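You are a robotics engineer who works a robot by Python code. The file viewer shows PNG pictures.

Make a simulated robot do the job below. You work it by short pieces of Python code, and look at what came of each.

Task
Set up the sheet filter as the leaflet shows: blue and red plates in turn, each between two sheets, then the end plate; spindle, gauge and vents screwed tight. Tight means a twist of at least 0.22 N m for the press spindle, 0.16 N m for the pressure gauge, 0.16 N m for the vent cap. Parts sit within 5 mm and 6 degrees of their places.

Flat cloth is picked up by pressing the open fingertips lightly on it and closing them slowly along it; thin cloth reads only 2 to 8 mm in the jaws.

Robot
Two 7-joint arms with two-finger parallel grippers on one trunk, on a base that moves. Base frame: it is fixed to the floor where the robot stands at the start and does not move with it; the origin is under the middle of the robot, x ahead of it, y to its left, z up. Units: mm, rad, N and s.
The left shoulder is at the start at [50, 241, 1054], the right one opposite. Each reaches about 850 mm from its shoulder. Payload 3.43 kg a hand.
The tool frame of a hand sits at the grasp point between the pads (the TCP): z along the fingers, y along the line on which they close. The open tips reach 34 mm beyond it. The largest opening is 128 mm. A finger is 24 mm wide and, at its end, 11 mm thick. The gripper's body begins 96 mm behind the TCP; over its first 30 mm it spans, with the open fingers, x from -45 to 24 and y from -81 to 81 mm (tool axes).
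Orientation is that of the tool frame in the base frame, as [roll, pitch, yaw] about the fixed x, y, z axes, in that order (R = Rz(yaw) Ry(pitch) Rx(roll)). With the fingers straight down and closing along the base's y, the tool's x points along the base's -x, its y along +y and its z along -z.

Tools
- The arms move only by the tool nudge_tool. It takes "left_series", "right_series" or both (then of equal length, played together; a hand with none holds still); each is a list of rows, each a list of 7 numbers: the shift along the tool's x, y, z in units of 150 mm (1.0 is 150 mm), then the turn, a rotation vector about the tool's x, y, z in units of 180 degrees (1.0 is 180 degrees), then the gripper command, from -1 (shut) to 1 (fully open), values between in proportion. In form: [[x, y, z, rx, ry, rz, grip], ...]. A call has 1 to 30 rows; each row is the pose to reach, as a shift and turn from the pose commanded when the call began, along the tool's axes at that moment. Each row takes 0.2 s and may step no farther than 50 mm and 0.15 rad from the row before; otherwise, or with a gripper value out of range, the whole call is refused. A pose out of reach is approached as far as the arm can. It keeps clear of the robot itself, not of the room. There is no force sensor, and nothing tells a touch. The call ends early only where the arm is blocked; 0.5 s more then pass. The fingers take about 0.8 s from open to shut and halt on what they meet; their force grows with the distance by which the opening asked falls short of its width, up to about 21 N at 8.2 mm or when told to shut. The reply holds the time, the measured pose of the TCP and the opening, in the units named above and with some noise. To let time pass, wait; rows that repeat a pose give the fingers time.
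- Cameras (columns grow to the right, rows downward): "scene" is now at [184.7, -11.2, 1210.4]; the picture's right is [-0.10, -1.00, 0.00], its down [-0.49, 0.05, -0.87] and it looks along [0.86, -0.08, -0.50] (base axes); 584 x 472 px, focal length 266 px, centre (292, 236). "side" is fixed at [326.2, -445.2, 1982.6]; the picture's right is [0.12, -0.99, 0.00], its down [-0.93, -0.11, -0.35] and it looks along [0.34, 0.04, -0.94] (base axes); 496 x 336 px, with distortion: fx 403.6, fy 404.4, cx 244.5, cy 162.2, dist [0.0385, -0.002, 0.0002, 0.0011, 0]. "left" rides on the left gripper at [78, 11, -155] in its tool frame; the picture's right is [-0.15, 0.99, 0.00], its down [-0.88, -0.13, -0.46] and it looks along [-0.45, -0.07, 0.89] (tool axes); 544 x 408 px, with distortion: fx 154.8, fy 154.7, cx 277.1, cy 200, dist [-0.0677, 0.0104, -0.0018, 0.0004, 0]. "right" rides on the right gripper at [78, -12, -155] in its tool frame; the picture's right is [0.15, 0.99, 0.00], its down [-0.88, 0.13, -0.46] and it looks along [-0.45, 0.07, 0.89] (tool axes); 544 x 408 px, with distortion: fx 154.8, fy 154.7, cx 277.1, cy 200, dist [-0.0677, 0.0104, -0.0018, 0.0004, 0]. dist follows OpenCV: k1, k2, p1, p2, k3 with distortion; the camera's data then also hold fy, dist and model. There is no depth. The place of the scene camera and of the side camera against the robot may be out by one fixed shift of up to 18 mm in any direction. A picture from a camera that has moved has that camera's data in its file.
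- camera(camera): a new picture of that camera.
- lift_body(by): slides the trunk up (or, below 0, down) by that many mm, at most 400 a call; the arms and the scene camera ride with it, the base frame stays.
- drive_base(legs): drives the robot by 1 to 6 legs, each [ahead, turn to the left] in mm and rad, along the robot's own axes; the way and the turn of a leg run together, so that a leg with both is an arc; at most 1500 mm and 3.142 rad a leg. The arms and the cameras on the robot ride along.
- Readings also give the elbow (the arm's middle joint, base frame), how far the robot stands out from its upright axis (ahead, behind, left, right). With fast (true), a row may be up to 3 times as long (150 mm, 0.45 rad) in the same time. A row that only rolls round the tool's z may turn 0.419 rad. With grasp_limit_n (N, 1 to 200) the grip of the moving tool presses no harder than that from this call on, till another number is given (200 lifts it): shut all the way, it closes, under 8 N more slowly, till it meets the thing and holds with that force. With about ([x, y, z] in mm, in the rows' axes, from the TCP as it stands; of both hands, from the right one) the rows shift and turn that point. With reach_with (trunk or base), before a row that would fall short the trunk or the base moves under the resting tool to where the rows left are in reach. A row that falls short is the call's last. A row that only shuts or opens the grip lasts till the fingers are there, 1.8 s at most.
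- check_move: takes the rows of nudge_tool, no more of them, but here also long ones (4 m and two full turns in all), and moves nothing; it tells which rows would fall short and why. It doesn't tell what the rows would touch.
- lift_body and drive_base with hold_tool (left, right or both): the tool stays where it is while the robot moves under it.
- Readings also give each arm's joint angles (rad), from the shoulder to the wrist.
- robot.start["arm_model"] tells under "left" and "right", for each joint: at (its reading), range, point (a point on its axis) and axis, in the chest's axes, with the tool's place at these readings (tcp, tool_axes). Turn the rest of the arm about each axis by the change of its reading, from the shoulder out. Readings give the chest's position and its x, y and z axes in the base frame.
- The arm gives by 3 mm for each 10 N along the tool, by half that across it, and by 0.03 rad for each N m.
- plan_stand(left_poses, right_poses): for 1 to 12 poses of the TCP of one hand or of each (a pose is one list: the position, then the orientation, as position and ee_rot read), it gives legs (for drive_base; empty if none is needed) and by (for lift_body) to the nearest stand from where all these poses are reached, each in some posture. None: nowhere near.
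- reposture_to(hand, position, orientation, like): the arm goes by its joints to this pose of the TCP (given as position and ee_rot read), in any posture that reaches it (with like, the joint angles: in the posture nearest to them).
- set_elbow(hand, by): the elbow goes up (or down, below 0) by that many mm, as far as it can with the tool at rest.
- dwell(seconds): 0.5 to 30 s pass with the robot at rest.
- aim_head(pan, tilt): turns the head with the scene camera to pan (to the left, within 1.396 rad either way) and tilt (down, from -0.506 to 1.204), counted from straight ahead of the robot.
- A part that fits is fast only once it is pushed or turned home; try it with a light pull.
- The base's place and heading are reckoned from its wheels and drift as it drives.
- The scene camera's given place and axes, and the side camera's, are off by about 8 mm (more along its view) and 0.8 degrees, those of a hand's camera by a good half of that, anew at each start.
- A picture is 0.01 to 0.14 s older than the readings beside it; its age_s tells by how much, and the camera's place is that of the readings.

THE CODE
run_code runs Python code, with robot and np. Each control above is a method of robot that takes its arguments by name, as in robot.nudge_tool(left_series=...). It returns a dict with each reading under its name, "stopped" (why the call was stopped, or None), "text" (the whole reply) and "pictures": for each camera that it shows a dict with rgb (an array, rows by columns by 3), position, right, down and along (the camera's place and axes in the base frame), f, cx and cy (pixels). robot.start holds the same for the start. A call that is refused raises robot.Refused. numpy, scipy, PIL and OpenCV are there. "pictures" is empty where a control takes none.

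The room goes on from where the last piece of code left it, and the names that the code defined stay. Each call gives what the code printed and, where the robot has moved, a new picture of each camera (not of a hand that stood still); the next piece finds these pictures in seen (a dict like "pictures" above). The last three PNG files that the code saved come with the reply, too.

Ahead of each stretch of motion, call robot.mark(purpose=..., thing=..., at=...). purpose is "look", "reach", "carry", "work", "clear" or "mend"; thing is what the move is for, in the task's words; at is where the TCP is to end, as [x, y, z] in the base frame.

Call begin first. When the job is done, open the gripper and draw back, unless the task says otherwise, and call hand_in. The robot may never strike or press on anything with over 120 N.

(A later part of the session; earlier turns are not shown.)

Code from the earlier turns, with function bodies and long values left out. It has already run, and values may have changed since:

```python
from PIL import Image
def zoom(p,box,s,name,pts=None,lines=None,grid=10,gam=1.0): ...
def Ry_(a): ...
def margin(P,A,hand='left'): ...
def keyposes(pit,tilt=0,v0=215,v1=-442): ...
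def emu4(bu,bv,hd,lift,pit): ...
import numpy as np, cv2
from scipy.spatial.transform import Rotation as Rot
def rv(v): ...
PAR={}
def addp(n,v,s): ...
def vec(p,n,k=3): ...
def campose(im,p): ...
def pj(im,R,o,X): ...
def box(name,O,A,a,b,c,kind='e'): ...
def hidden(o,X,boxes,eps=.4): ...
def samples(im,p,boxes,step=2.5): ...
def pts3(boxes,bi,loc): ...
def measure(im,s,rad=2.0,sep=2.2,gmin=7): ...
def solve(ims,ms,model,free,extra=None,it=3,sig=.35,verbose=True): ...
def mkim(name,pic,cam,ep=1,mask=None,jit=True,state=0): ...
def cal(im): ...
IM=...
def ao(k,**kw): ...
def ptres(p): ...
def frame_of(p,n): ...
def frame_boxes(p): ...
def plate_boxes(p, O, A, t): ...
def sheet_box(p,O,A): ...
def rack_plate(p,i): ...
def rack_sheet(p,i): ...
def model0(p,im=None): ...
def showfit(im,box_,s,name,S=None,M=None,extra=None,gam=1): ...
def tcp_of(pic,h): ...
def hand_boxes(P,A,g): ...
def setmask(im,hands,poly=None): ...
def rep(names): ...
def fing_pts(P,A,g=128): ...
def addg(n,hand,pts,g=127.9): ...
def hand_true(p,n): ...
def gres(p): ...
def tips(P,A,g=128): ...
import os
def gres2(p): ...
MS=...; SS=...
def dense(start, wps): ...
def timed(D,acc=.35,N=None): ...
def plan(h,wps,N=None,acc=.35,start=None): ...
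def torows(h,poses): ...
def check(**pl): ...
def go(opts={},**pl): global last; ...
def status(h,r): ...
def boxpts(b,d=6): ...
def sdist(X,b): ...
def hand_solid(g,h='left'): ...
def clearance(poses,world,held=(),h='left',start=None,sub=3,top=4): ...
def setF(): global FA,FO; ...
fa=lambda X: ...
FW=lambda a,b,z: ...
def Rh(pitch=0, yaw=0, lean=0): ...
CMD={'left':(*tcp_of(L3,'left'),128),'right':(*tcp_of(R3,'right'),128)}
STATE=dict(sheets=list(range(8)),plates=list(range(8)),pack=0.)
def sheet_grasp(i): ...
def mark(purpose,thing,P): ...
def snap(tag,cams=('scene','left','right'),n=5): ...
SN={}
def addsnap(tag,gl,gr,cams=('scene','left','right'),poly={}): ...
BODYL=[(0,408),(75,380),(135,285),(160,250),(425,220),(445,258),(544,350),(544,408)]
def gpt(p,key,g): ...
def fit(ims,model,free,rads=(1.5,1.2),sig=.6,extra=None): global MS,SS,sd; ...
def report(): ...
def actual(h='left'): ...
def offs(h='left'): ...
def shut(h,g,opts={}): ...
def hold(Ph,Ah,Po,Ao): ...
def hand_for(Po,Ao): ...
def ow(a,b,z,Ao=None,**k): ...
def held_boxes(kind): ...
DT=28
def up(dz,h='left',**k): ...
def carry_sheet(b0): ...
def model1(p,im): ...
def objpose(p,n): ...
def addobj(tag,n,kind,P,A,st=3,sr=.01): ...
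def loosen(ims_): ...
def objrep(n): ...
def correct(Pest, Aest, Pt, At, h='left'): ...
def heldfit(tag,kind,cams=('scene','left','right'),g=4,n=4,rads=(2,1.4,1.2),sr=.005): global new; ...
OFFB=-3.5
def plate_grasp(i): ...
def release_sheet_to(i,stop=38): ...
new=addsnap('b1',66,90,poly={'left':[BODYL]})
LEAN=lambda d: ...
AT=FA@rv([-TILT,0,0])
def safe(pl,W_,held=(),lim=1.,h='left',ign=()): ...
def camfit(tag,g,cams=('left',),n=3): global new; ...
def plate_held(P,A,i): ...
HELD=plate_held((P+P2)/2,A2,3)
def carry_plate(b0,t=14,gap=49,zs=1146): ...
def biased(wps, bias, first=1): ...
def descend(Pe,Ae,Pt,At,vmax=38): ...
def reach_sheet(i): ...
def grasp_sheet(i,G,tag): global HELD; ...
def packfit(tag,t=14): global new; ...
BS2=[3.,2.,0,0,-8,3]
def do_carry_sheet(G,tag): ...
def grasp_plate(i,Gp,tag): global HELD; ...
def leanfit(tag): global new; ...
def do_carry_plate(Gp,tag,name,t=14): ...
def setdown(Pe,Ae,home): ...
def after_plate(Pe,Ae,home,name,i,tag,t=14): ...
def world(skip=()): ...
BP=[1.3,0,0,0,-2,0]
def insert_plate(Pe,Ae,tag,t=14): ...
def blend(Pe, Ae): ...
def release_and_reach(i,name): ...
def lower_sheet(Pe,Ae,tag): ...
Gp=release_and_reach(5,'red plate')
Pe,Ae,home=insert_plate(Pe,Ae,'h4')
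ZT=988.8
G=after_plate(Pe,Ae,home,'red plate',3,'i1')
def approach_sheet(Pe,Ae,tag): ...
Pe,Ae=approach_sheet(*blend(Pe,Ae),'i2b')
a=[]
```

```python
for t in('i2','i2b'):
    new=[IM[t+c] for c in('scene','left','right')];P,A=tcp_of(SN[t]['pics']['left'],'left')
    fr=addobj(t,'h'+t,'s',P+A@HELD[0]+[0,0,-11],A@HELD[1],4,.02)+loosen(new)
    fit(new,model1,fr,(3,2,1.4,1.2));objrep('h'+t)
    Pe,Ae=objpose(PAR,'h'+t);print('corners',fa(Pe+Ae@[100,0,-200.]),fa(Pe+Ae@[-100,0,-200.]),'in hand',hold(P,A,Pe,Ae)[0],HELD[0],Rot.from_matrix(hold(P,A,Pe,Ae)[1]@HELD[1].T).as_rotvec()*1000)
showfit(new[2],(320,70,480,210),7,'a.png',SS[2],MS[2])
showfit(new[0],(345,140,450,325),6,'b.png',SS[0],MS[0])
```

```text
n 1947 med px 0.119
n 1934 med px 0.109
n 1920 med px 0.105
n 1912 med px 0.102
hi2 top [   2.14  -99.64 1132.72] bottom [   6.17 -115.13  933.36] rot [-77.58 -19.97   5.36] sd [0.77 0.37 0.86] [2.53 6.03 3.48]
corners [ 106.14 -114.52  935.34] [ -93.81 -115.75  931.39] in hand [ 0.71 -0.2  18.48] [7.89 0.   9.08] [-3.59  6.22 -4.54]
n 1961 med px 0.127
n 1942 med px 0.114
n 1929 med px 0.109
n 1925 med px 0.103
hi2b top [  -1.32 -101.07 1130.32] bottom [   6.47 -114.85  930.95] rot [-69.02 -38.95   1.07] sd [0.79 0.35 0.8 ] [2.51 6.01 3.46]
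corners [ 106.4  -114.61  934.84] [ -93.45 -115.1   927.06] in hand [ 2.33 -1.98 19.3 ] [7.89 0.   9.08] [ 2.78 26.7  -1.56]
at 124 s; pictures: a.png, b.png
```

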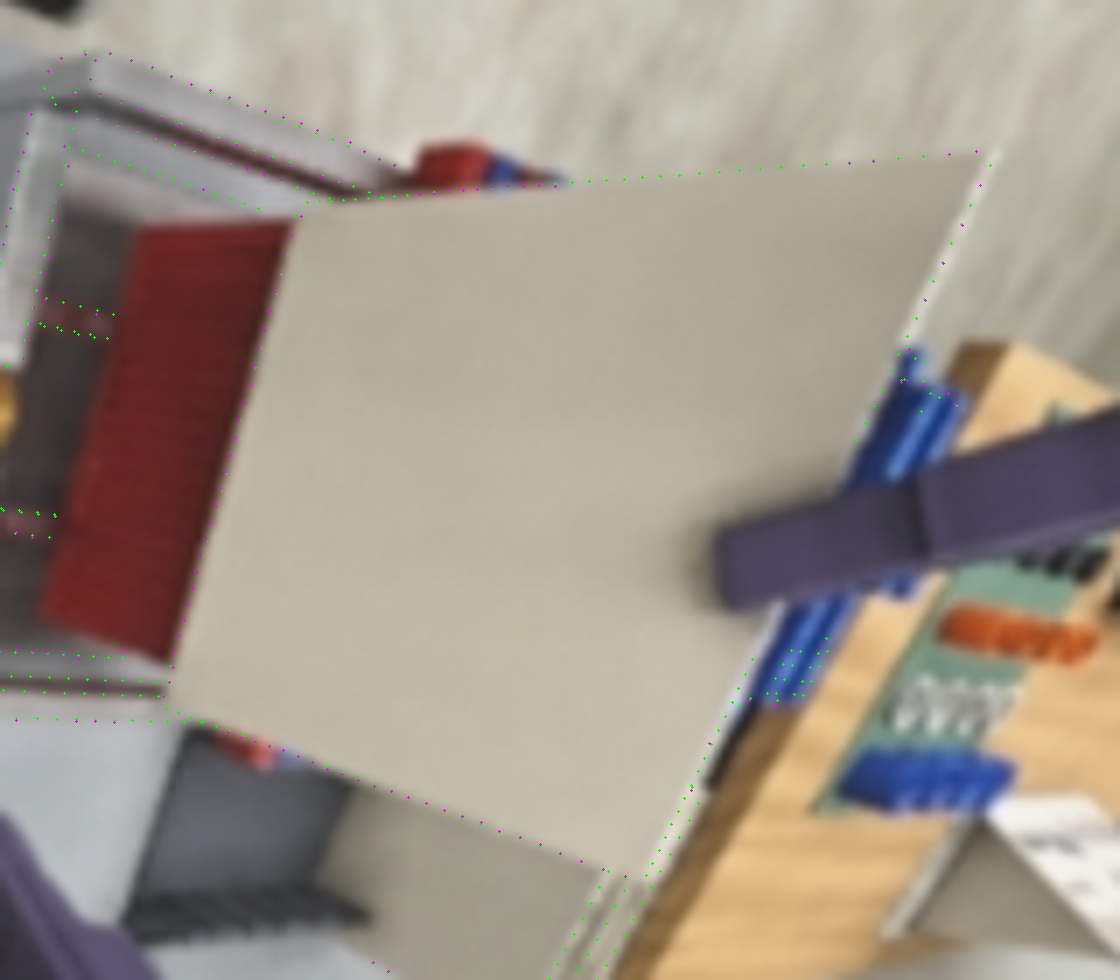

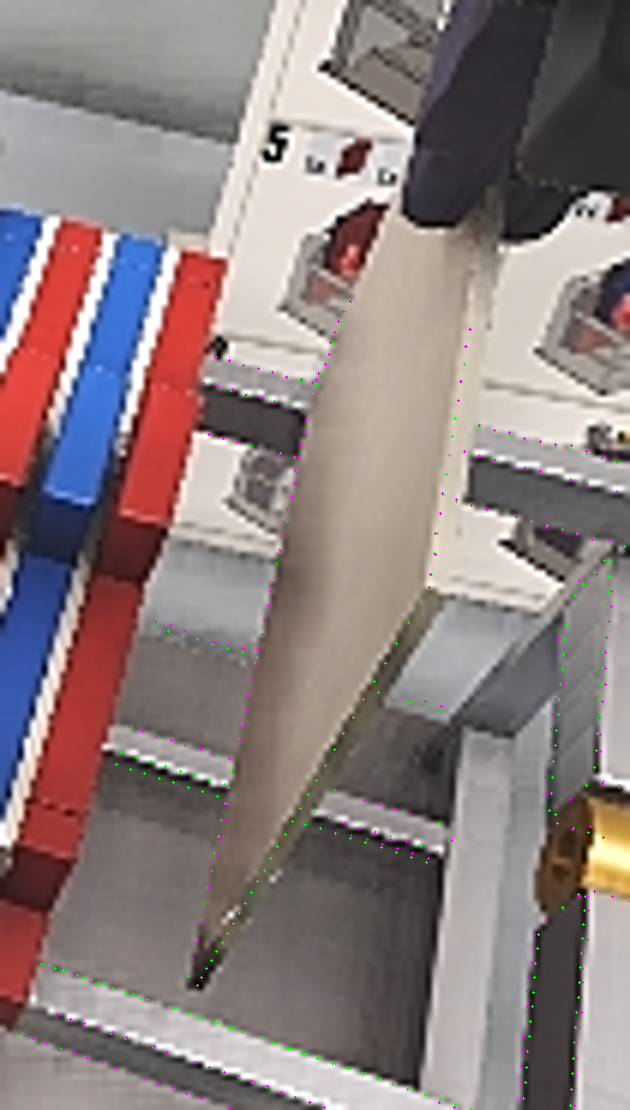

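```python
t_,R_=hold(P,A,Pe,Ae);w=Rot.from_matrix(R_@HELD[1].T).as_rotvec()
HELD=(np.array([t_[0],0,t_[2]]),rv([0,w[1],0])@HELD[1])
bt=-DT-STATE['pack']-.8
w1=ow(0,bt,1141,AT,v=8);w1=biased([w1],[2.8,1.,0,0,-4,0],0)
pl=plan('left',[up(8,v=8,r=3)]+w1);print(len(pl),[fa(p[0]+p[1]@(HELD[0]+HELD[1]@[100,0,-200.])) for p in pl])
mark('mend','filter sheet',w1[0]['P']);go(left=pl)
Pe,Ae=heldfit('i2c','s',n=3,rads=(3,2,1.4,1.2),sr=.015)
showfit(new[2],(320,70,480,210),7,'a.png',SS[2],MS[2])
```

```text
3 [array([ 105.9 , -115.66,  933.21]), array([ 104.99, -115.23,  938.77]), array([ 103.66, -114.61,  941.94])]
left t 125.2 at [ -11.63 -100.47 1155.5 ] err [-2.79 -0.94 -1.04] rot [-3.18 -0.98 -0.29] open 3.0 q [ 2.42  0.12 -1.82  1.96 -1.36  1.2   1.8 ] chest 1224.0
by pose data [   0.86 -102.7  1139.83] [-73.73  -2.03   1.59]
n 1967 med px 0.149
n 1933 med px 0.112
n 1911 med px 0.107
n 1906 med px 0.103
hi2c top [  -0.11 -103.76 1140.99] bottom [   0.85 -115.83  941.36] rot [-60.38  -4.59   6.78] sd [0.75 0.51 0.7 ] [3.21 5.26 4.22]
   i2cscene [-0.06  0.12  0.03] [-0.01 -0.   -0.03]
   i2cleft [-0.45  0.41 -0.1 ] [ 0.55 -0.54 -2.11]
   i2cright [-0.18 -0.04  0.02] [-0.57 -0.65 -0.64]
at 125 s; pictures: scene, left, side, a.png
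```

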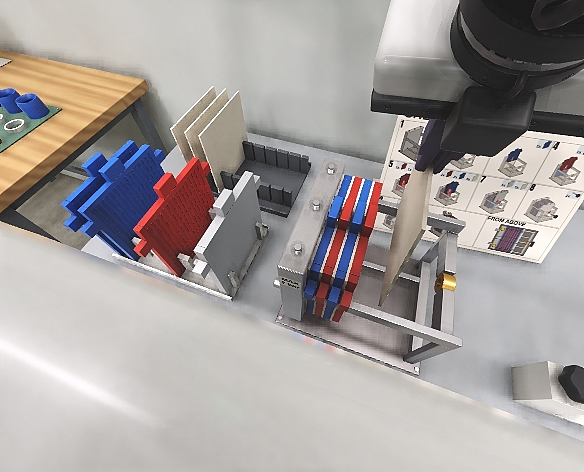

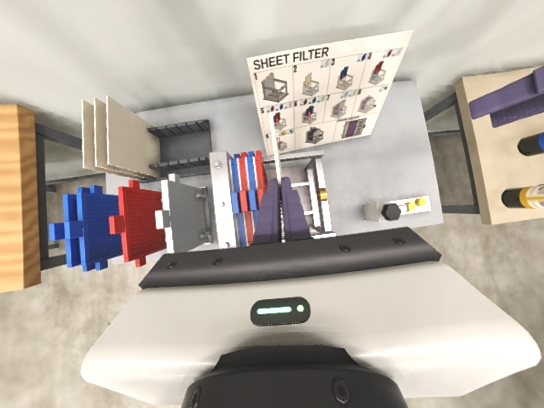

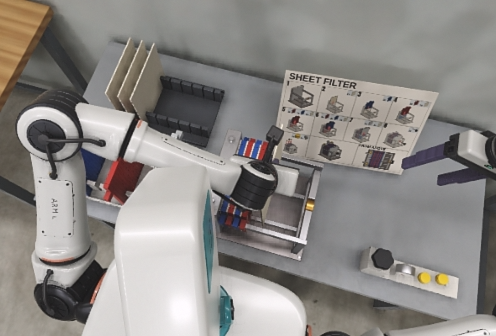

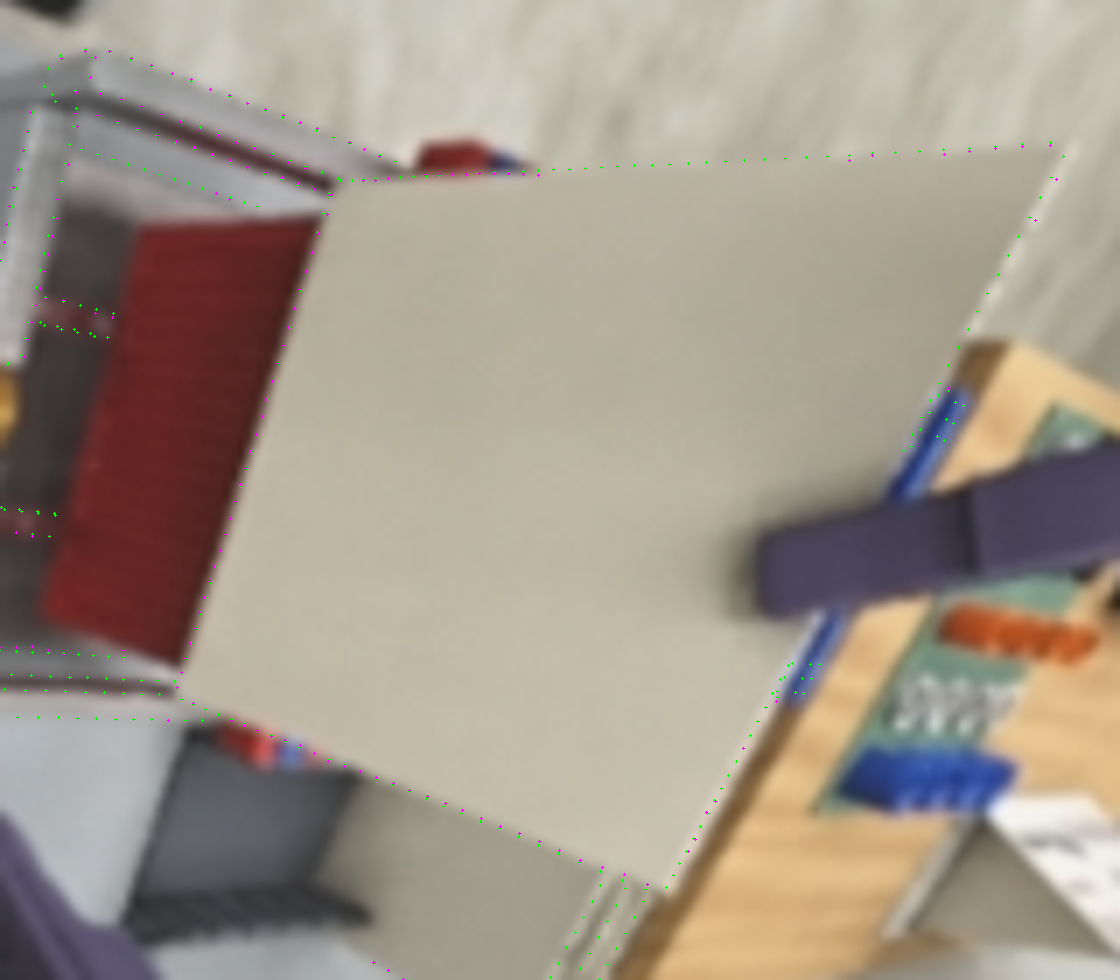

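```python
mark('carry','filter sheet',ow(0,bt,989,AT)['P'])
lower_sheet(*blend(Pe,Ae),'i3')
Gp=release_and_reach(1,'blue plate')
grasp_plate(1,Gp,'j1')
leanfit('j2')
```

```text
ez -0.051699543144650306
left t 127.3 at [  -8.6   -97.34 1004.1 ] err [-0.25  0.42 -0.74] rot [-3.63  2.62 -2.49] open 3.0 q [ 2.2  -0.05 -2.08  2.06 -1.77  1.    2.17] chest 1223.8
by pose data [   2.86 -100.17  989.16] [-75.87   6.8   -7.32]
n 1771 med px 0.152
n 1777 med px 0.137
n 1774 med px 0.122
hi3 top [  2.22 -98.56 989.76] bottom [   0.97 -113.73  790.34] rot [-75.96   6.02  -5.79] sd [0.82 0.39 1.17] [2.89 4.54 3.83]
   i3left [-0.46  0.44 -0.47] [-1.75  0.66 -0.7 ]
   i3right [-0.11  0.44  0.02] [-0.81 -0.44  0.42]
   i3scene [-0.02  0.13  0.06] [-0.05 -0.04 -0.  ]
Traceback (most recent call last):
  File "code59", line 3, in <module>
    lower_sheet(*blend(Pe,Ae),'i3')
    ~~~~~~~~~~~^^^^^^^^^^^^^^^^^^^^
  File "code52", line 15, in lower_sheet
    assert abs(bot[2]-789.6)<2.6 and abs(bot[0])<3 and top[1]-bot[1]>10 and top[1]<bt+3,(top,bot)
           ^^^^^^^^^^^^^^^^^^^^^^^^^^^^^^^^^^^^^^^^^^^^^^^^^^^^^^^^^^^^^^^^^^^^^^^^^^^^
AssertionError: (array([  2.22, -98.56, 989.76]), array([   0.97, -113.73,  790.34]))
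at 127 s; pictures: scene, left, side
```

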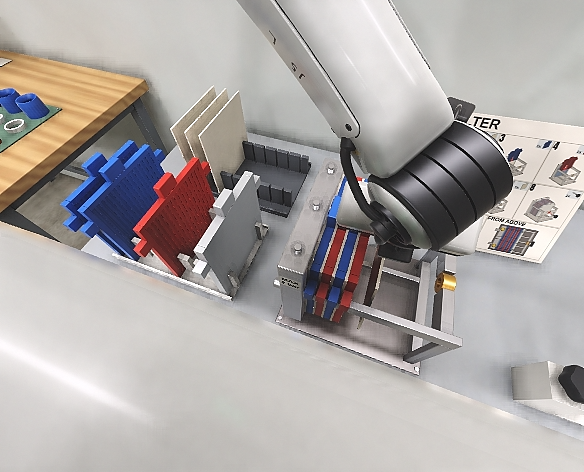

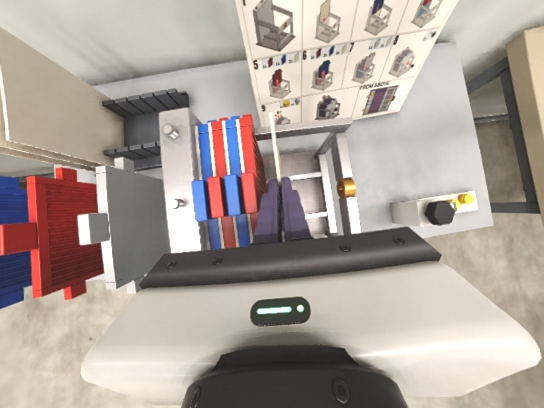

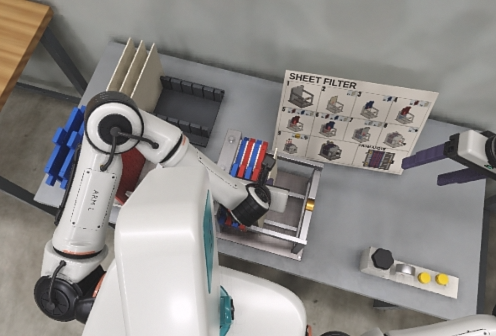

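```python
STATE['foot']=116.
Gp=release_and_reach(1,'blue plate')
grasp_plate(1,Gp,'j1')
leanfit('j2')
```

```text
every row is in reach
19 rows [(('finger', 'packtab'), 0.0, 0), (('tip', 'pl1'), 4.2, 18), (('tip', 'packtab'), 8.5, 0), (('tip', 'tab1'), 8.5, 17)]
left t 128.0 at [  -8.56  -97.53 1004.1 ] err [-0.21  0.23 -0.74] rot [-3.63  2.62 -2.49] open 8.0 q [ 2.2  -0.05 -2.08  2.06 -1.77  1.    2.17] chest 1223.8
left t 132.2 at [-14.15 436.12 984.2 ] err [-2.22  1.42 -1.46] rot [-5.    4.59  0.62] open 65.6 q [ 2.08  1.49 -2.12  1.74 -1.53  1.52 -1.32] chest 1224.2
n 575 med px 0.244
n 585 med px 0.243
at grasp [ 1.07  2.05 -0.99] [-1.18  2.8  -0.93]
left t 133.5 at [-14.91 433.36 984.2 ] err [-2.07  0.4  -1.46] rot [-0.01  6.59  2.63] open 43.8 q [ 2.07  1.48 -2.12  1.76 -1.54  1.52 -1.31] chest 1224.1
n 577 med px 0.272
n 586 med px 0.259
closed [ 0.16  0.53 -1.11] [1.05 5.16 2.91]
n 1326 med px 0.153
n 1325 med px 0.125
kj2 top [  1.31 -74.26 986.27] bottom [   1.62 -112.74  790.01] rot [-193.56   -1.71   -1.71] sd [0.85 0.4  1.1 ] [3.11 7.8  4.02]
foot 114.85135555696297 pack 72.82179795011974
at 134 s; pictures: scene, left, side, a.png
```

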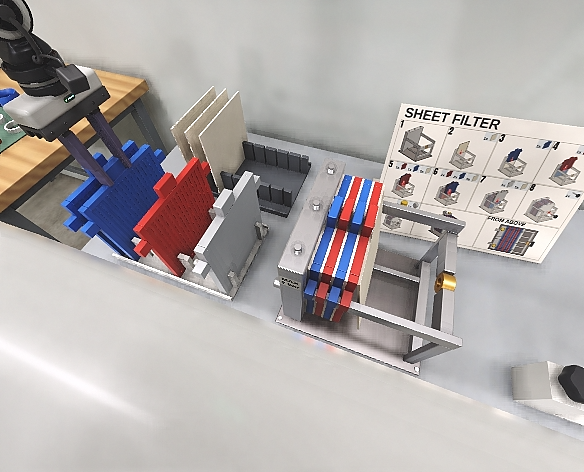

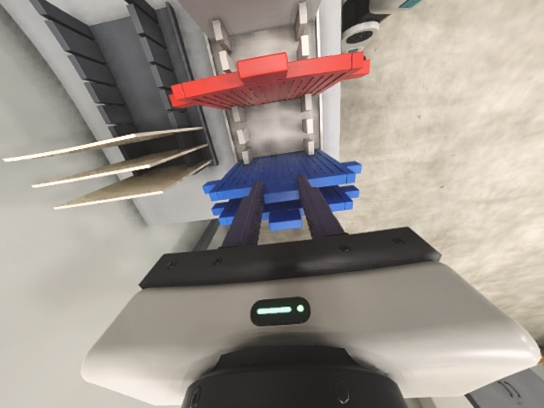

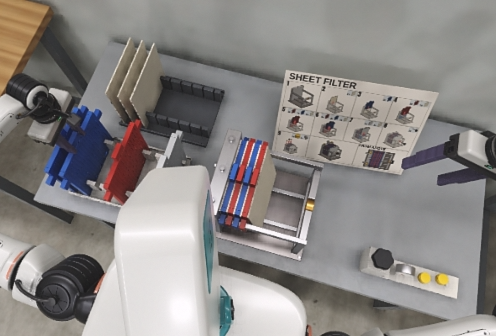

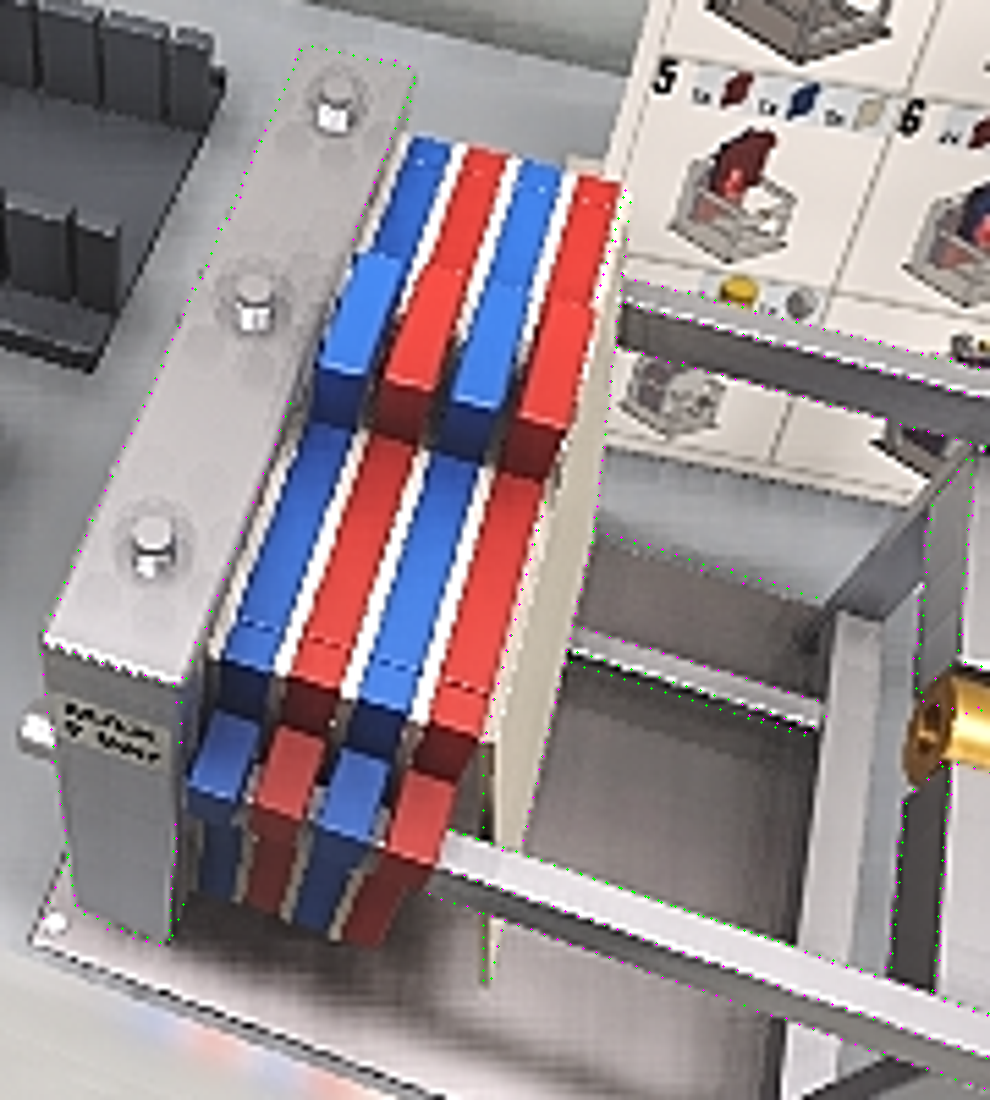

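```python
def heldfit(tag,kind,cams=('scene','left','right'),g=4,n=4,rads=(2,1.4,1.2),sr=.005,slip=False):
    global new,HELD
    o=snap(tag,cams=cams,n=n);P,A=tcp_of(o['left'],'left');print('by pose data',fa(P+A@HELD[0]),Rot.from_matrix(FA.T@A@HELD[1]).as_rotvec()*1000)
    new=addsnap(tag,g,90,cams=cams,poly={'left':[BODYL]});dz=0
    if slip:
        sc=[]
        for d in(0,-3,-6,-9,-12,-15,-18):
            addobj(tag,'h'+tag,kind,P+A@HELD[0]+[0,0,d],A@HELD[1]);im=IM[tag+'right'];B=model1(PAR,im);m=measure(im,samples(im,PAR,B),1.)
            sc.append(sum(w for b,w,l in zip(m['bi'],m['w'],m['loc']) if B[b]['name']=='h'+tag and l[2]==-1))
        dz=-3*int(np.argmax(sc));print('slip scores',np.array(sc))
    fr=addobj(tag,'h'+tag,kind,P+A@HELD[0]+[0,0,dz],A@HELD[1],2,sr if dz>-4 else .02)+loosen(new)
    fit(new,model1,fr,rads);objrep('h'+tag);Pe,Ae=objpose(PAR,'h'+tag)
    if slip and abs(Pe[2]-(P+A@HELD[0])[2])>3:
        t_,R_=hold(P,A,Pe,Ae);print('SLIPPED',t_,HELD[0]);HELD=(t_,R_)
    return Pe,Ae
def carry_plate(b0,t=14,gap=49,zs=1146):
    bt=-(STATE['pack']+gap+t/2)
    return [up(70,v=26),up(150,r=65),ow(30,b0-5,1217,r=70),ow(45,min(b0-100,120),1234,r=50),ow(15,bt+10,1234,r=45),ow(0,bt,1190,r=20),ow(0,bt,zs,v=30)]
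def do_carry_plate(Gp,tag,name,t=14):
    gap=STATE['foot']-STATE['pack']+6;k='p' if t==14 else 'e'
    pl=plan('left',biased(carry_plate(fa(Gp)[1]-OFFB,t,gap,1147),BP,2),acc=.3);c=check(left=pl);print(c);assert c=='every row is in reach'
    safe(pl,world(),held_boxes(k),lim=6,ign=[('pl','table')])
    mark('carry',name,ow(0,-STATE['pack']-4-t/2,ZT)['P']);go(left=pl)
    return heldfit(tag,k,g=44,sr=.01,n=3,slip=True)
def do_carry_sheet(G,tag):
    bt=-DT-STATE['pack']-.8;b0=fa(G)[1]
    w=[up(70,v=22),up(190,r=100),ow(170,min(b0-60,90),1244,r=60),ow(15,bt+10,1244,AT,r=45),ow(0,bt,1195,AT,r=20),ow(0,bt,1150,AT,v=30)]
    pl=plan('left',biased(w,BS2,2));c=check(left=pl);print(c);assert c=='every row is in reach'
    safe(pl,world(),held_boxes('s'),lim=6,ign=[('sh','table')])
    mark('carry','filter sheet',ow(0,bt,989,AT)['P']);go(left=pl)
    return heldfit(tag,'s',slip=True,n=3)
Pe,Ae=do_carry_plate(Gp,'j3','blue plate')
Pe,Ae,home=insert_plate(Pe,Ae,'j4')
```

```text
every row is in reach
23 rows [(('pl', 'rail'), 13.9, 22), (('pl', 'packtab'), 19.2, 18), (('pl', 'stud'), 21.3, 16), (('tip', 'tab0'), 27.4, 0)]
left t 138.6 at [   1.01 -131.13 1185.5 ] err [-0.29 -0.31  1.61] rot [-3.99  4.59  1.62] open 43.8 q [ 2.3  -0.06 -1.86  1.28 -0.78  1.51 -0.36] chest 1223.6
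by pose data [   1.64 -128.72 1149.57] [-0.87  4.37 -1.23]
slip scores [37.08  2.84  0.    0.    0.43  1.31  1.36]
n 1716 med px 0.148
n 1711 med px 0.145
n 1705 med px 0.14
hj3 top [   1.13 -128.11 1149.2 ] bottom [   1.16 -127.93  949.2 ] rot [ 0.91 -0.15 -0.29] sd [0.32 0.24 0.39] [1.4  1.89 1.29]
ea -0.24174269864544407
left t 141.4 at [   0.04  -88.22 1026.7 ] err [-0.97 -3.52 -0.09] rot [-5.08  5.43  2.32] open 43.8 q [ 2.12  0.04 -2.06  1.65 -0.99  1.13 -0.24] chest 1223.6
by pose data [ -1.69 -83.73 990.35] [-4.79  4.58  1.75]
n 1788 med px 0.161
n 1739 med px 0.158
n 1728 med px 0.136
hj4 top [ -0.33 -83.86 989.53] bottom [ -0.18 -84.59 789.54] rot [-3.65 -0.79 -0.55] sd [0.48 0.32 0.56] [2.87 4.29 3.06]
home -83.82179795011974
at 141 s; pictures: scene, left, side, b.png
```

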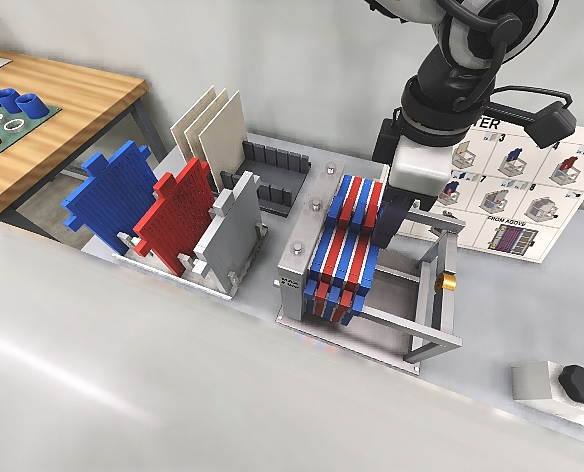

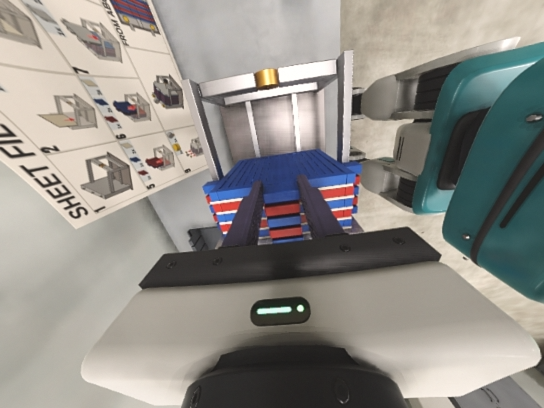

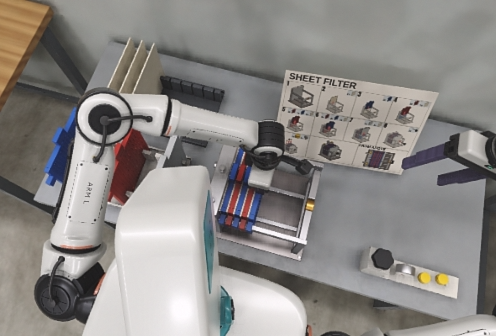

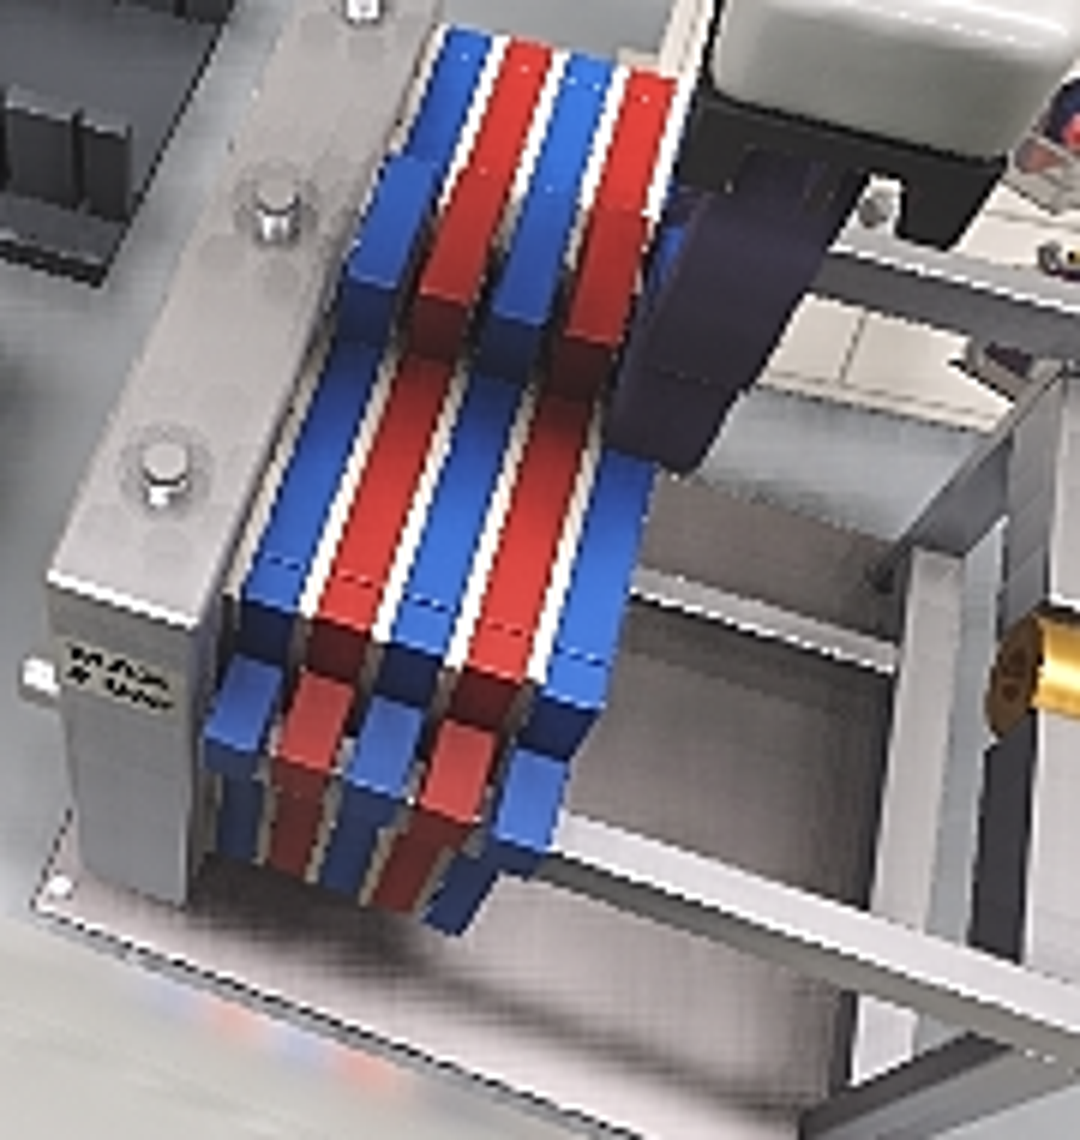

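```python
BS=[2.6,.9,1.3,3,-5,1]
G=after_plate(Pe,Ae,home,'blue plate',2,'k1')
Pe,Ae=do_carry_sheet(G,'k2')
showfit(new[2],(320,70,480,210),7,'a.png',SS[2],MS[2])
```

```text
left t 142.2 at [  -0.24  -86.54 1025.  ] err [-1.51 -1.28 -0.86] rot [-5.08  5.43  2.32] open 61.5 q [ 2.12  0.05 -2.06  1.65 -0.99  1.13 -0.24] chest 1223.6
every row is in reach
18 rows [(('finger', 'sheet1'), 5.8, 17), (('tip', 'sheet2'), 7.0, 16), (('finger', 'sheet2'), 7.3, 17), (('tip', 'sheet1'), 13.9, 17)]
left t 146.2 at [241.1  343.78 949.9 ] err [-1.91 -0.66 -2.36] rot [ 1.76  0.99 -4.23] open 19.7 q [ 1.78  0.92 -2.16  1.35 -1.62  0.69  0.51] chest 1224.1
n 135 med px 0.23
n 133 med px 0.163
at grasp [ 0.24 -0.65 -1.67] [ 3.06 -1.76 -3.14]
left t 147.1 at [240.96 343.35 949.9 ] err [-2.04 -1.09 -2.36] rot [-2.5   2.    0.14] open 3.0 q [ 1.78  0.92 -2.16  1.35 -1.62  0.69  0.52] chest 1224.1
n 98 med px 0.604
n 100 med px 0.51
closed [-0.07 -0.69 -0.33] [ 0.22 -1.01 -1.59]
n 1432 med px 0.157
n 1427 med px 0.152
kk1p top [ -0.09 -83.71 989.19] bottom [ -0.3  -83.81 789.19] rot [-0.5   1.02  0.55] sd [0.49 0.25 0.48] [3.93 4.11 3.02]
pack 90.70584749163035
every row is in reach
21 rows [(('finger', 'sheet1'), 16.2, 0), (('sh', 'rail'), 17.3, 20), (('tip', 'sheet1'), 23.9, 0), (('sh', 'packtab'), 25.8, 17)]
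left t 151.7 at [  -9.5  -117.15 1152.7 ] err [-2.42  0.1  -0.97] rot [5.72 3.78 6.32] open 3.0 q [ 2.44  0.04 -1.84  1.91 -1.36  1.18  1.84] chest 1223.7
by pose data [   1.33 -117.75 1150.77] [-65.72  -2.6    7.77]
slip scores [30.98 30.98 28.57  0.56  1.1   1.41  1.38]
n 1666 med px 0.148
n 1658 med px 0.121
n 1655 med px 0.103
hk2 top [   0.28 -117.38 1148.69] bottom [   0.84 -131.12  949.16] rot [-68.75  -2.53   8.2 ] sd [0.67 0.46 0.74] [2.54 3.68 3.32]
at 152 s; pictures: scene, left, side, b.png, a.png
```

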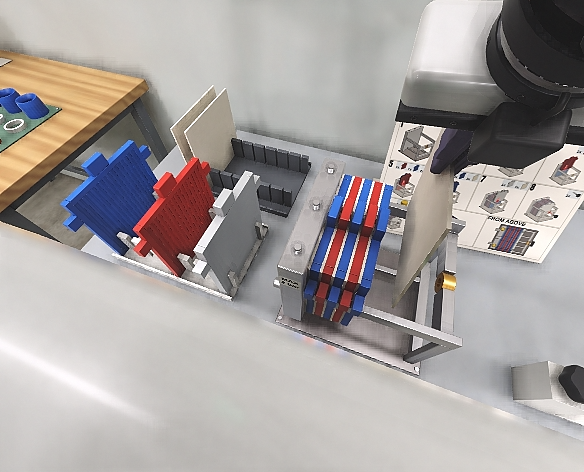

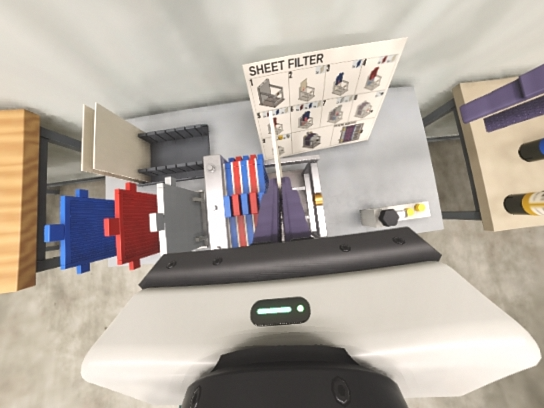

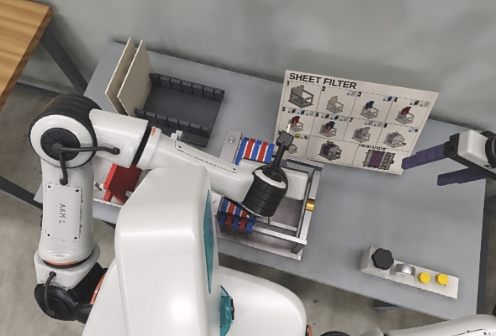

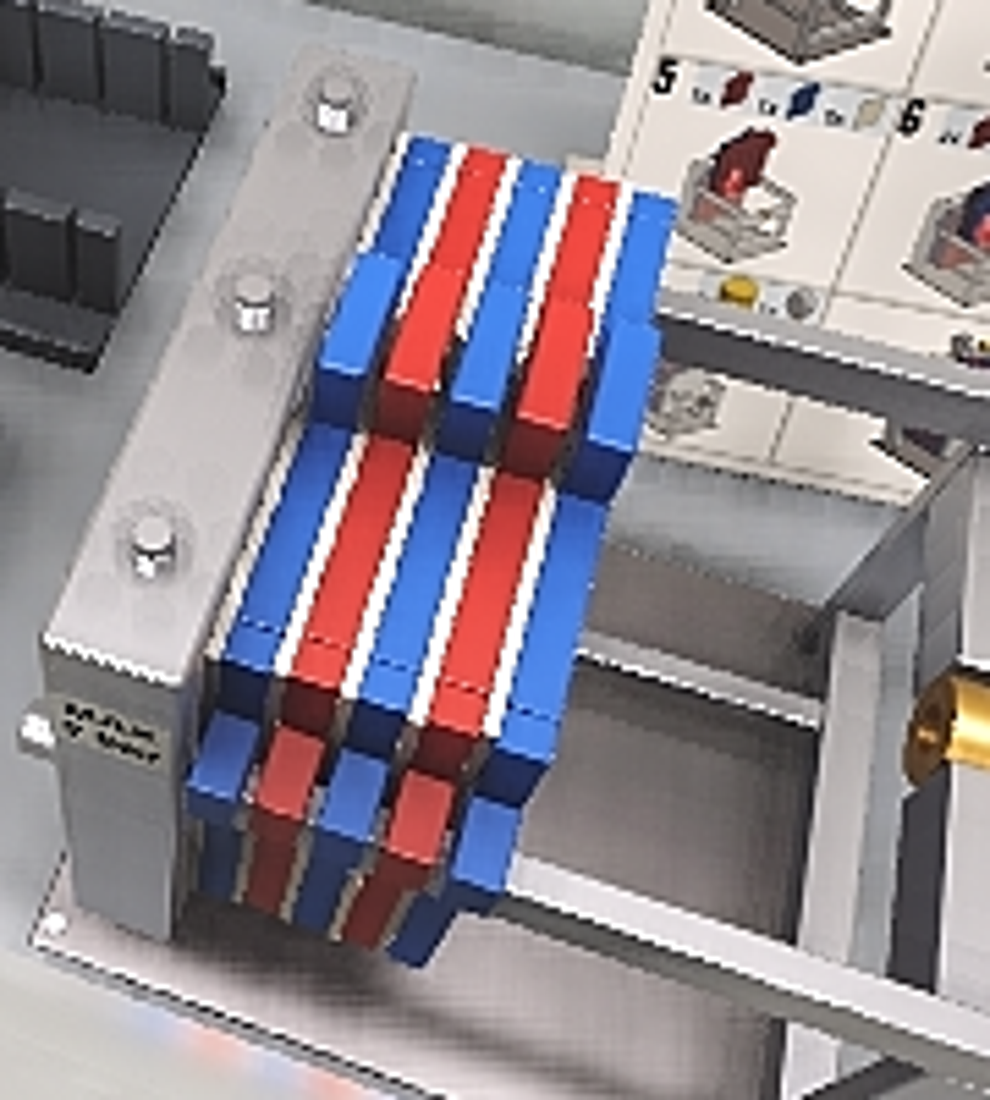

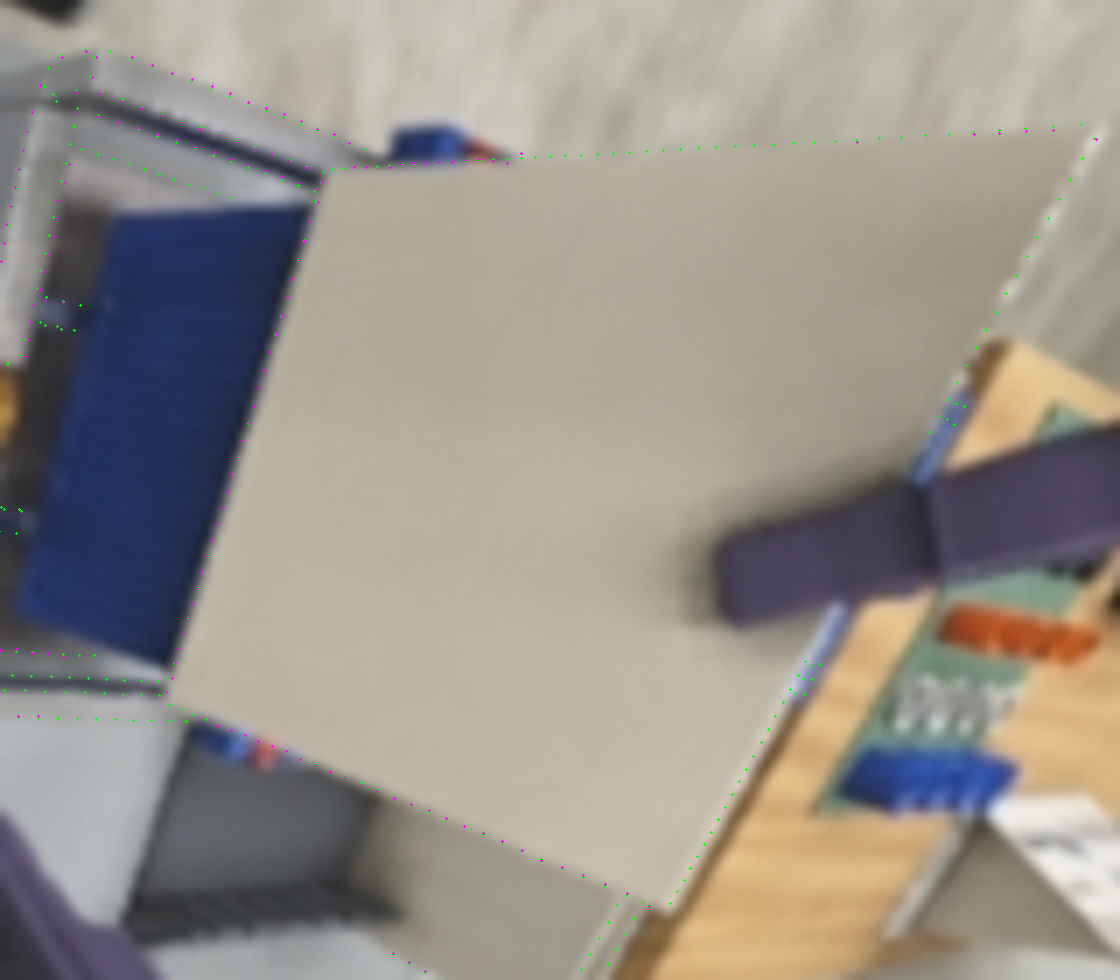

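```python
def lower_sheet(Pe,Ae,tag):
    bt=-DT-STATE['pack']-1.2
    assert abs(fa(Pe)[0])<3.5 and abs(fa(Pe+Ae@[0,0,-200.])[0])<3.5
    ez=actual()[0][2]-CMD['left'][0][2];print('ez',ez)
    pl=plan('left',descend(Pe,Ae,FW(0,bt,989.6+.6*(ez+.7)),FA@rv([0,-.001,0])@FA.T@AT));go(left=pl)
    Pe,Ae=heldfit(tag,'s',cams=('left','right','scene'),n=3)
    top=fa(Pe);bot=fa(Pe+Ae@[0,0,-200.]);STATE['foot']=float(-bot[1]+2.2)
    assert abs(bot[2]-790)<2.6 and abs(bot[0])<3 and top[1]-bot[1]>10 and top[1]<bt+3.5,(top,bot)
BPG=[2.5,.3,.8,0,-3,0]
lower_sheet(*blend(Pe,Ae),'k3')
Gp=release_and_reach(4,'red plate')
grasp_plate(4,Gp,'m1')
leanfit('m2')
```

```text
ez 0.7456210058546731
left t 153.7 at [ -11.9  -119.77  996.2 ] err [-4.56 -0.22  0.75] rot [-1.26 -0.94  5.01] open 3.0 q [ 2.23 -0.17 -2.1   2.01 -1.77  0.98  2.26] chest 1223.7
by pose data [  -2.44 -121.5   994.93] [-74.51  -4.37  -0.31]
n 1365 med px 0.151
n 1495 med px 0.149
n 1486 med px 0.146
hk3 top [  -2.43 -120.51  995.08] bottom [  -1.51 -135.59  795.65] rot [-75.46  -4.65  -0.87] sd [1.01 0.4  1.93] [3.25 4.7  4.03]
Traceback (most recent call last):
  File "code63", line 11, in <module>
    lower_sheet(*blend(Pe,Ae),'k3')
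    ~~~~~~~~~~~^^^^^^^^^^^^^^^^^^^^
  File "code63", line 9, in lower_sheet
    assert abs(bot[2]-790)<2.6 and abs(bot[0])<3 and top[1]-bot[1]>10 and top[1]<bt+3.5,(top,bot)
           ^^^^^^^^^^^^^^^^^^^^^^^^^^^^^^^^^^^^^^^^^^^^^^^^^^^^^^^^^^^^^^^^^^^^^^^^^^^^
AssertionError: (array([  -2.43, -120.51,  995.08]), array([  -1.51, -135.59,  795.65]))
at 154 s; pictures: scene, left, side
```

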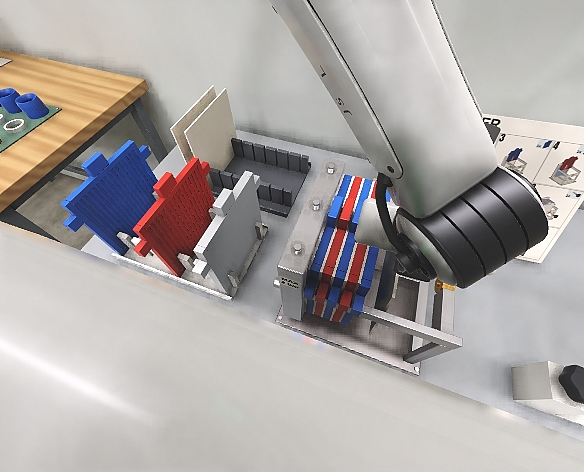

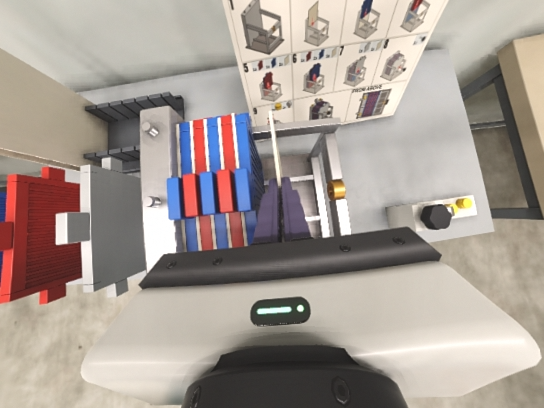

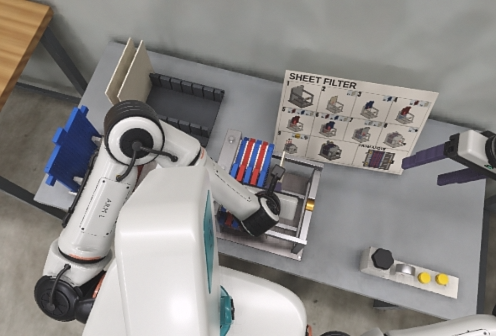

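```python
P,A=tcp_of(SN['k3']['pics']['left'],'left')
for im in new: im['mask']=None if im['cam']!='left' else im['mask']
fr=addobj('k3','hk3','s',P+A@HELD[0]+[0,0,-2],A@HELD[1],3,.006)+loosen(new)
fit(new,model1,fr,(2,1.4,1.2));objrep('hk3')
showfit(new[1],(290,70,430,200),8,'a.png',SS[1],MS[1]);showfit(new[2],(330,270,420,350),10,'b.png',SS[2],MS[2],gam=.7)
```

```text
n 1779 med px 0.186
n 1755 med px 0.172
n 1738 med px 0.175
hk3 top [  -2.56 -120.61  991.98] bottom [  -1.6  -135.94  792.57] rot [-76.73  -4.8   -0.18] sd [0.9  0.4  1.77] [2.73 5.31 4.13]
at 154 s; pictures: a.png, b.png
```

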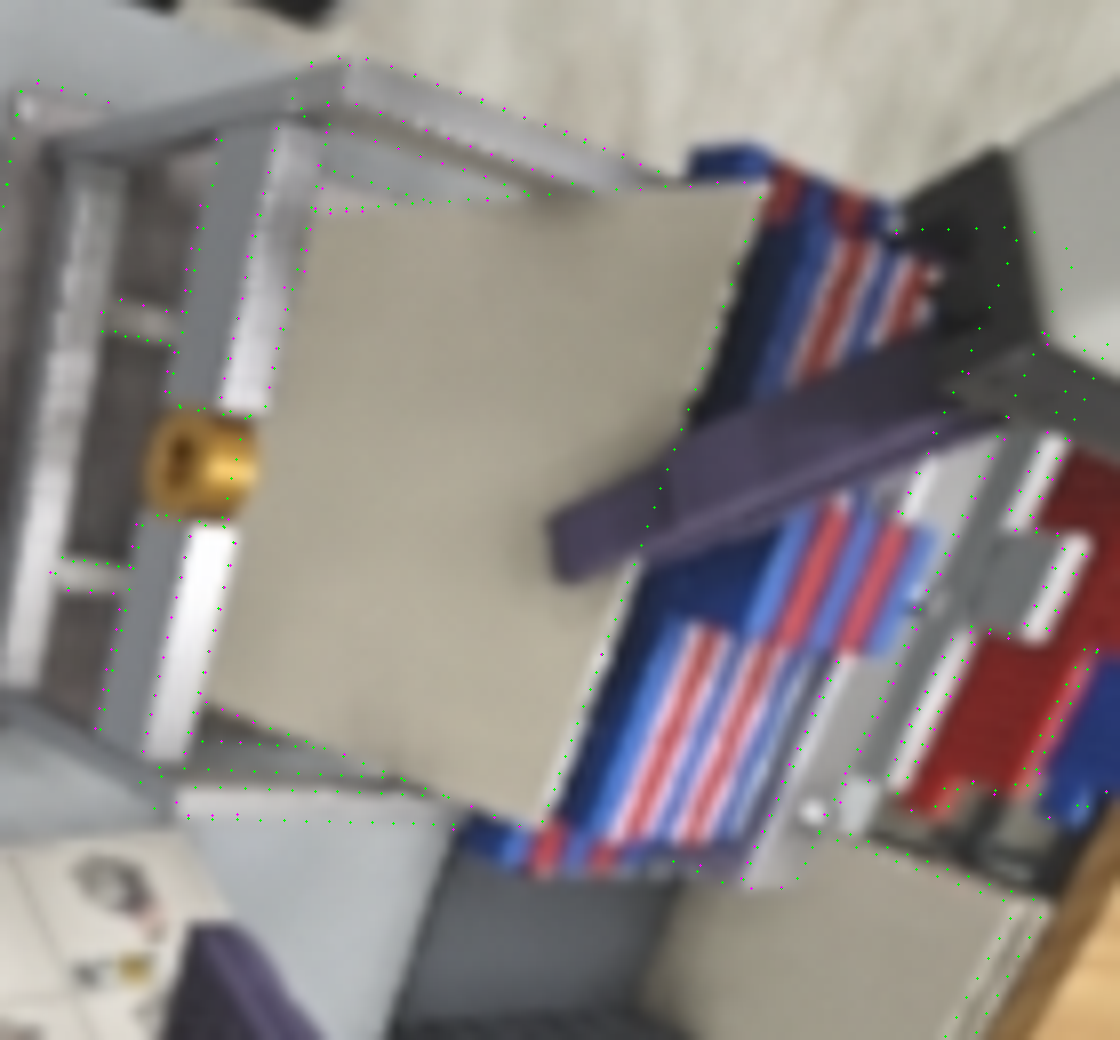

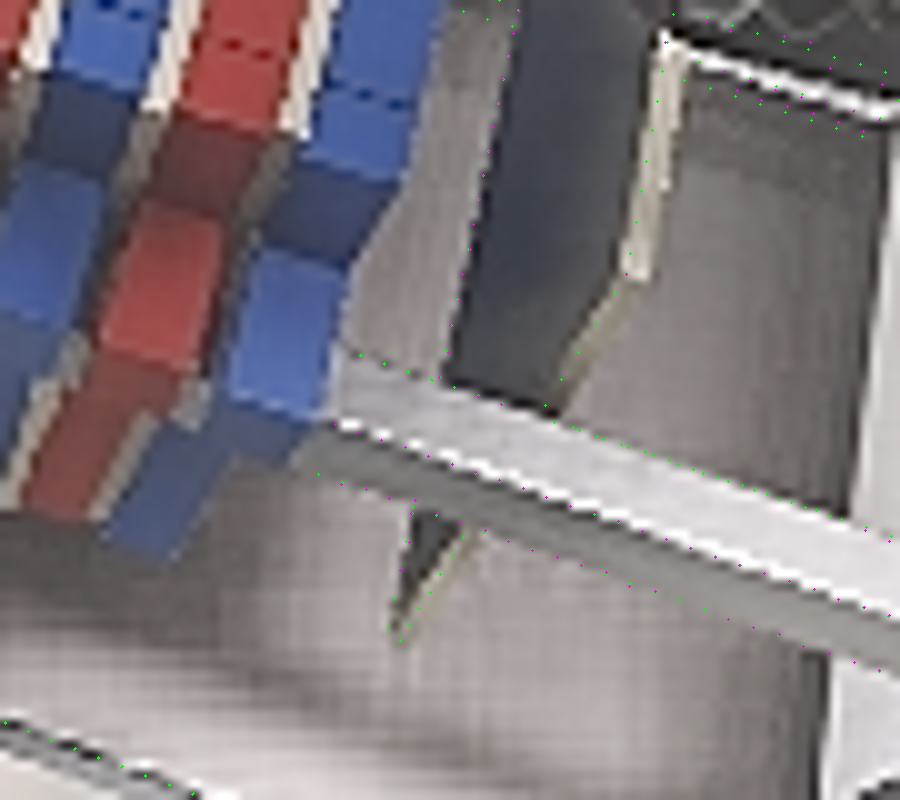

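```python
go(left=[(CMD['left'][0]+FA@np.array([1.8,0,-2.4]),CMD['left'][1],0)])
STATE['foot']=138.
Gp=release_and_reach(4,'red plate')
grasp_plate(4,Gp,'m1')
leanfit('m2')
```

```text
left t 154.2 at [  -8.45 -120.42  993.8 ] err [-2.91 -0.87  0.75] rot [-1.3   0.06  5.01] open 3.0 q [ 2.22 -0.17 -2.11  2.   -1.78  0.98  2.26] chest 1223.8
every row is in reach
17 rows [(('finger', 'packtab'), 2.9, 0), (('tip', 'pl4'), 4.7, 16), (('finger', 'pack'), 6.3, 0), (('tip', 'tab4'), 9.0, 15)]
left t 155.0 at [  -8.48 -120.22  993.7 ] err [-2.94 -0.67  0.65] rot [-1.3   0.06  5.01] open 8.0 q [ 2.23 -0.18 -2.12  2.   -1.77  0.97  2.26] chest 1224.2
left t 158.8 at [-15.1 309.9 984.7] err [-2.62  1.7  -1.46] rot [-0.    6.59  0.63] open 65.5 q [ 2.09  1.3  -2.16  2.01 -1.49  1.43 -0.9 ] chest 1223.7
n 432 med px 0.227
n 448 med px 0.222
at grasp [-0.13  1.6   0.52] [2.31 0.58 0.2 ]
left t 160.2 at [-14.15 307.82 985.9 ] err [-1.78  0.99 -0.26] rot [-0.    6.59  0.63] open 43.8 q [ 2.09  1.29 -2.16  2.01 -1.49  1.43 -0.9 ] chest 1223.6
n 416 med px 0.237
n 428 med px 0.209
closed [0.72 0.37 1.23] [-2.36  1.16  0.36]
n 1064 med px 0.174
n 1038 med px 0.187
km2 top [ -0.69 -92.29 985.2 ] bottom [  -0.42 -134.1   789.62] rot [-210.59   -1.38   -0.29] sd [0.88 0.62 1.57] [3.57 8.99 5.76]
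foot 136.0685365066818 pack 90.70584749163035
at 160 s; pictures: scene, left, side, a.png
```

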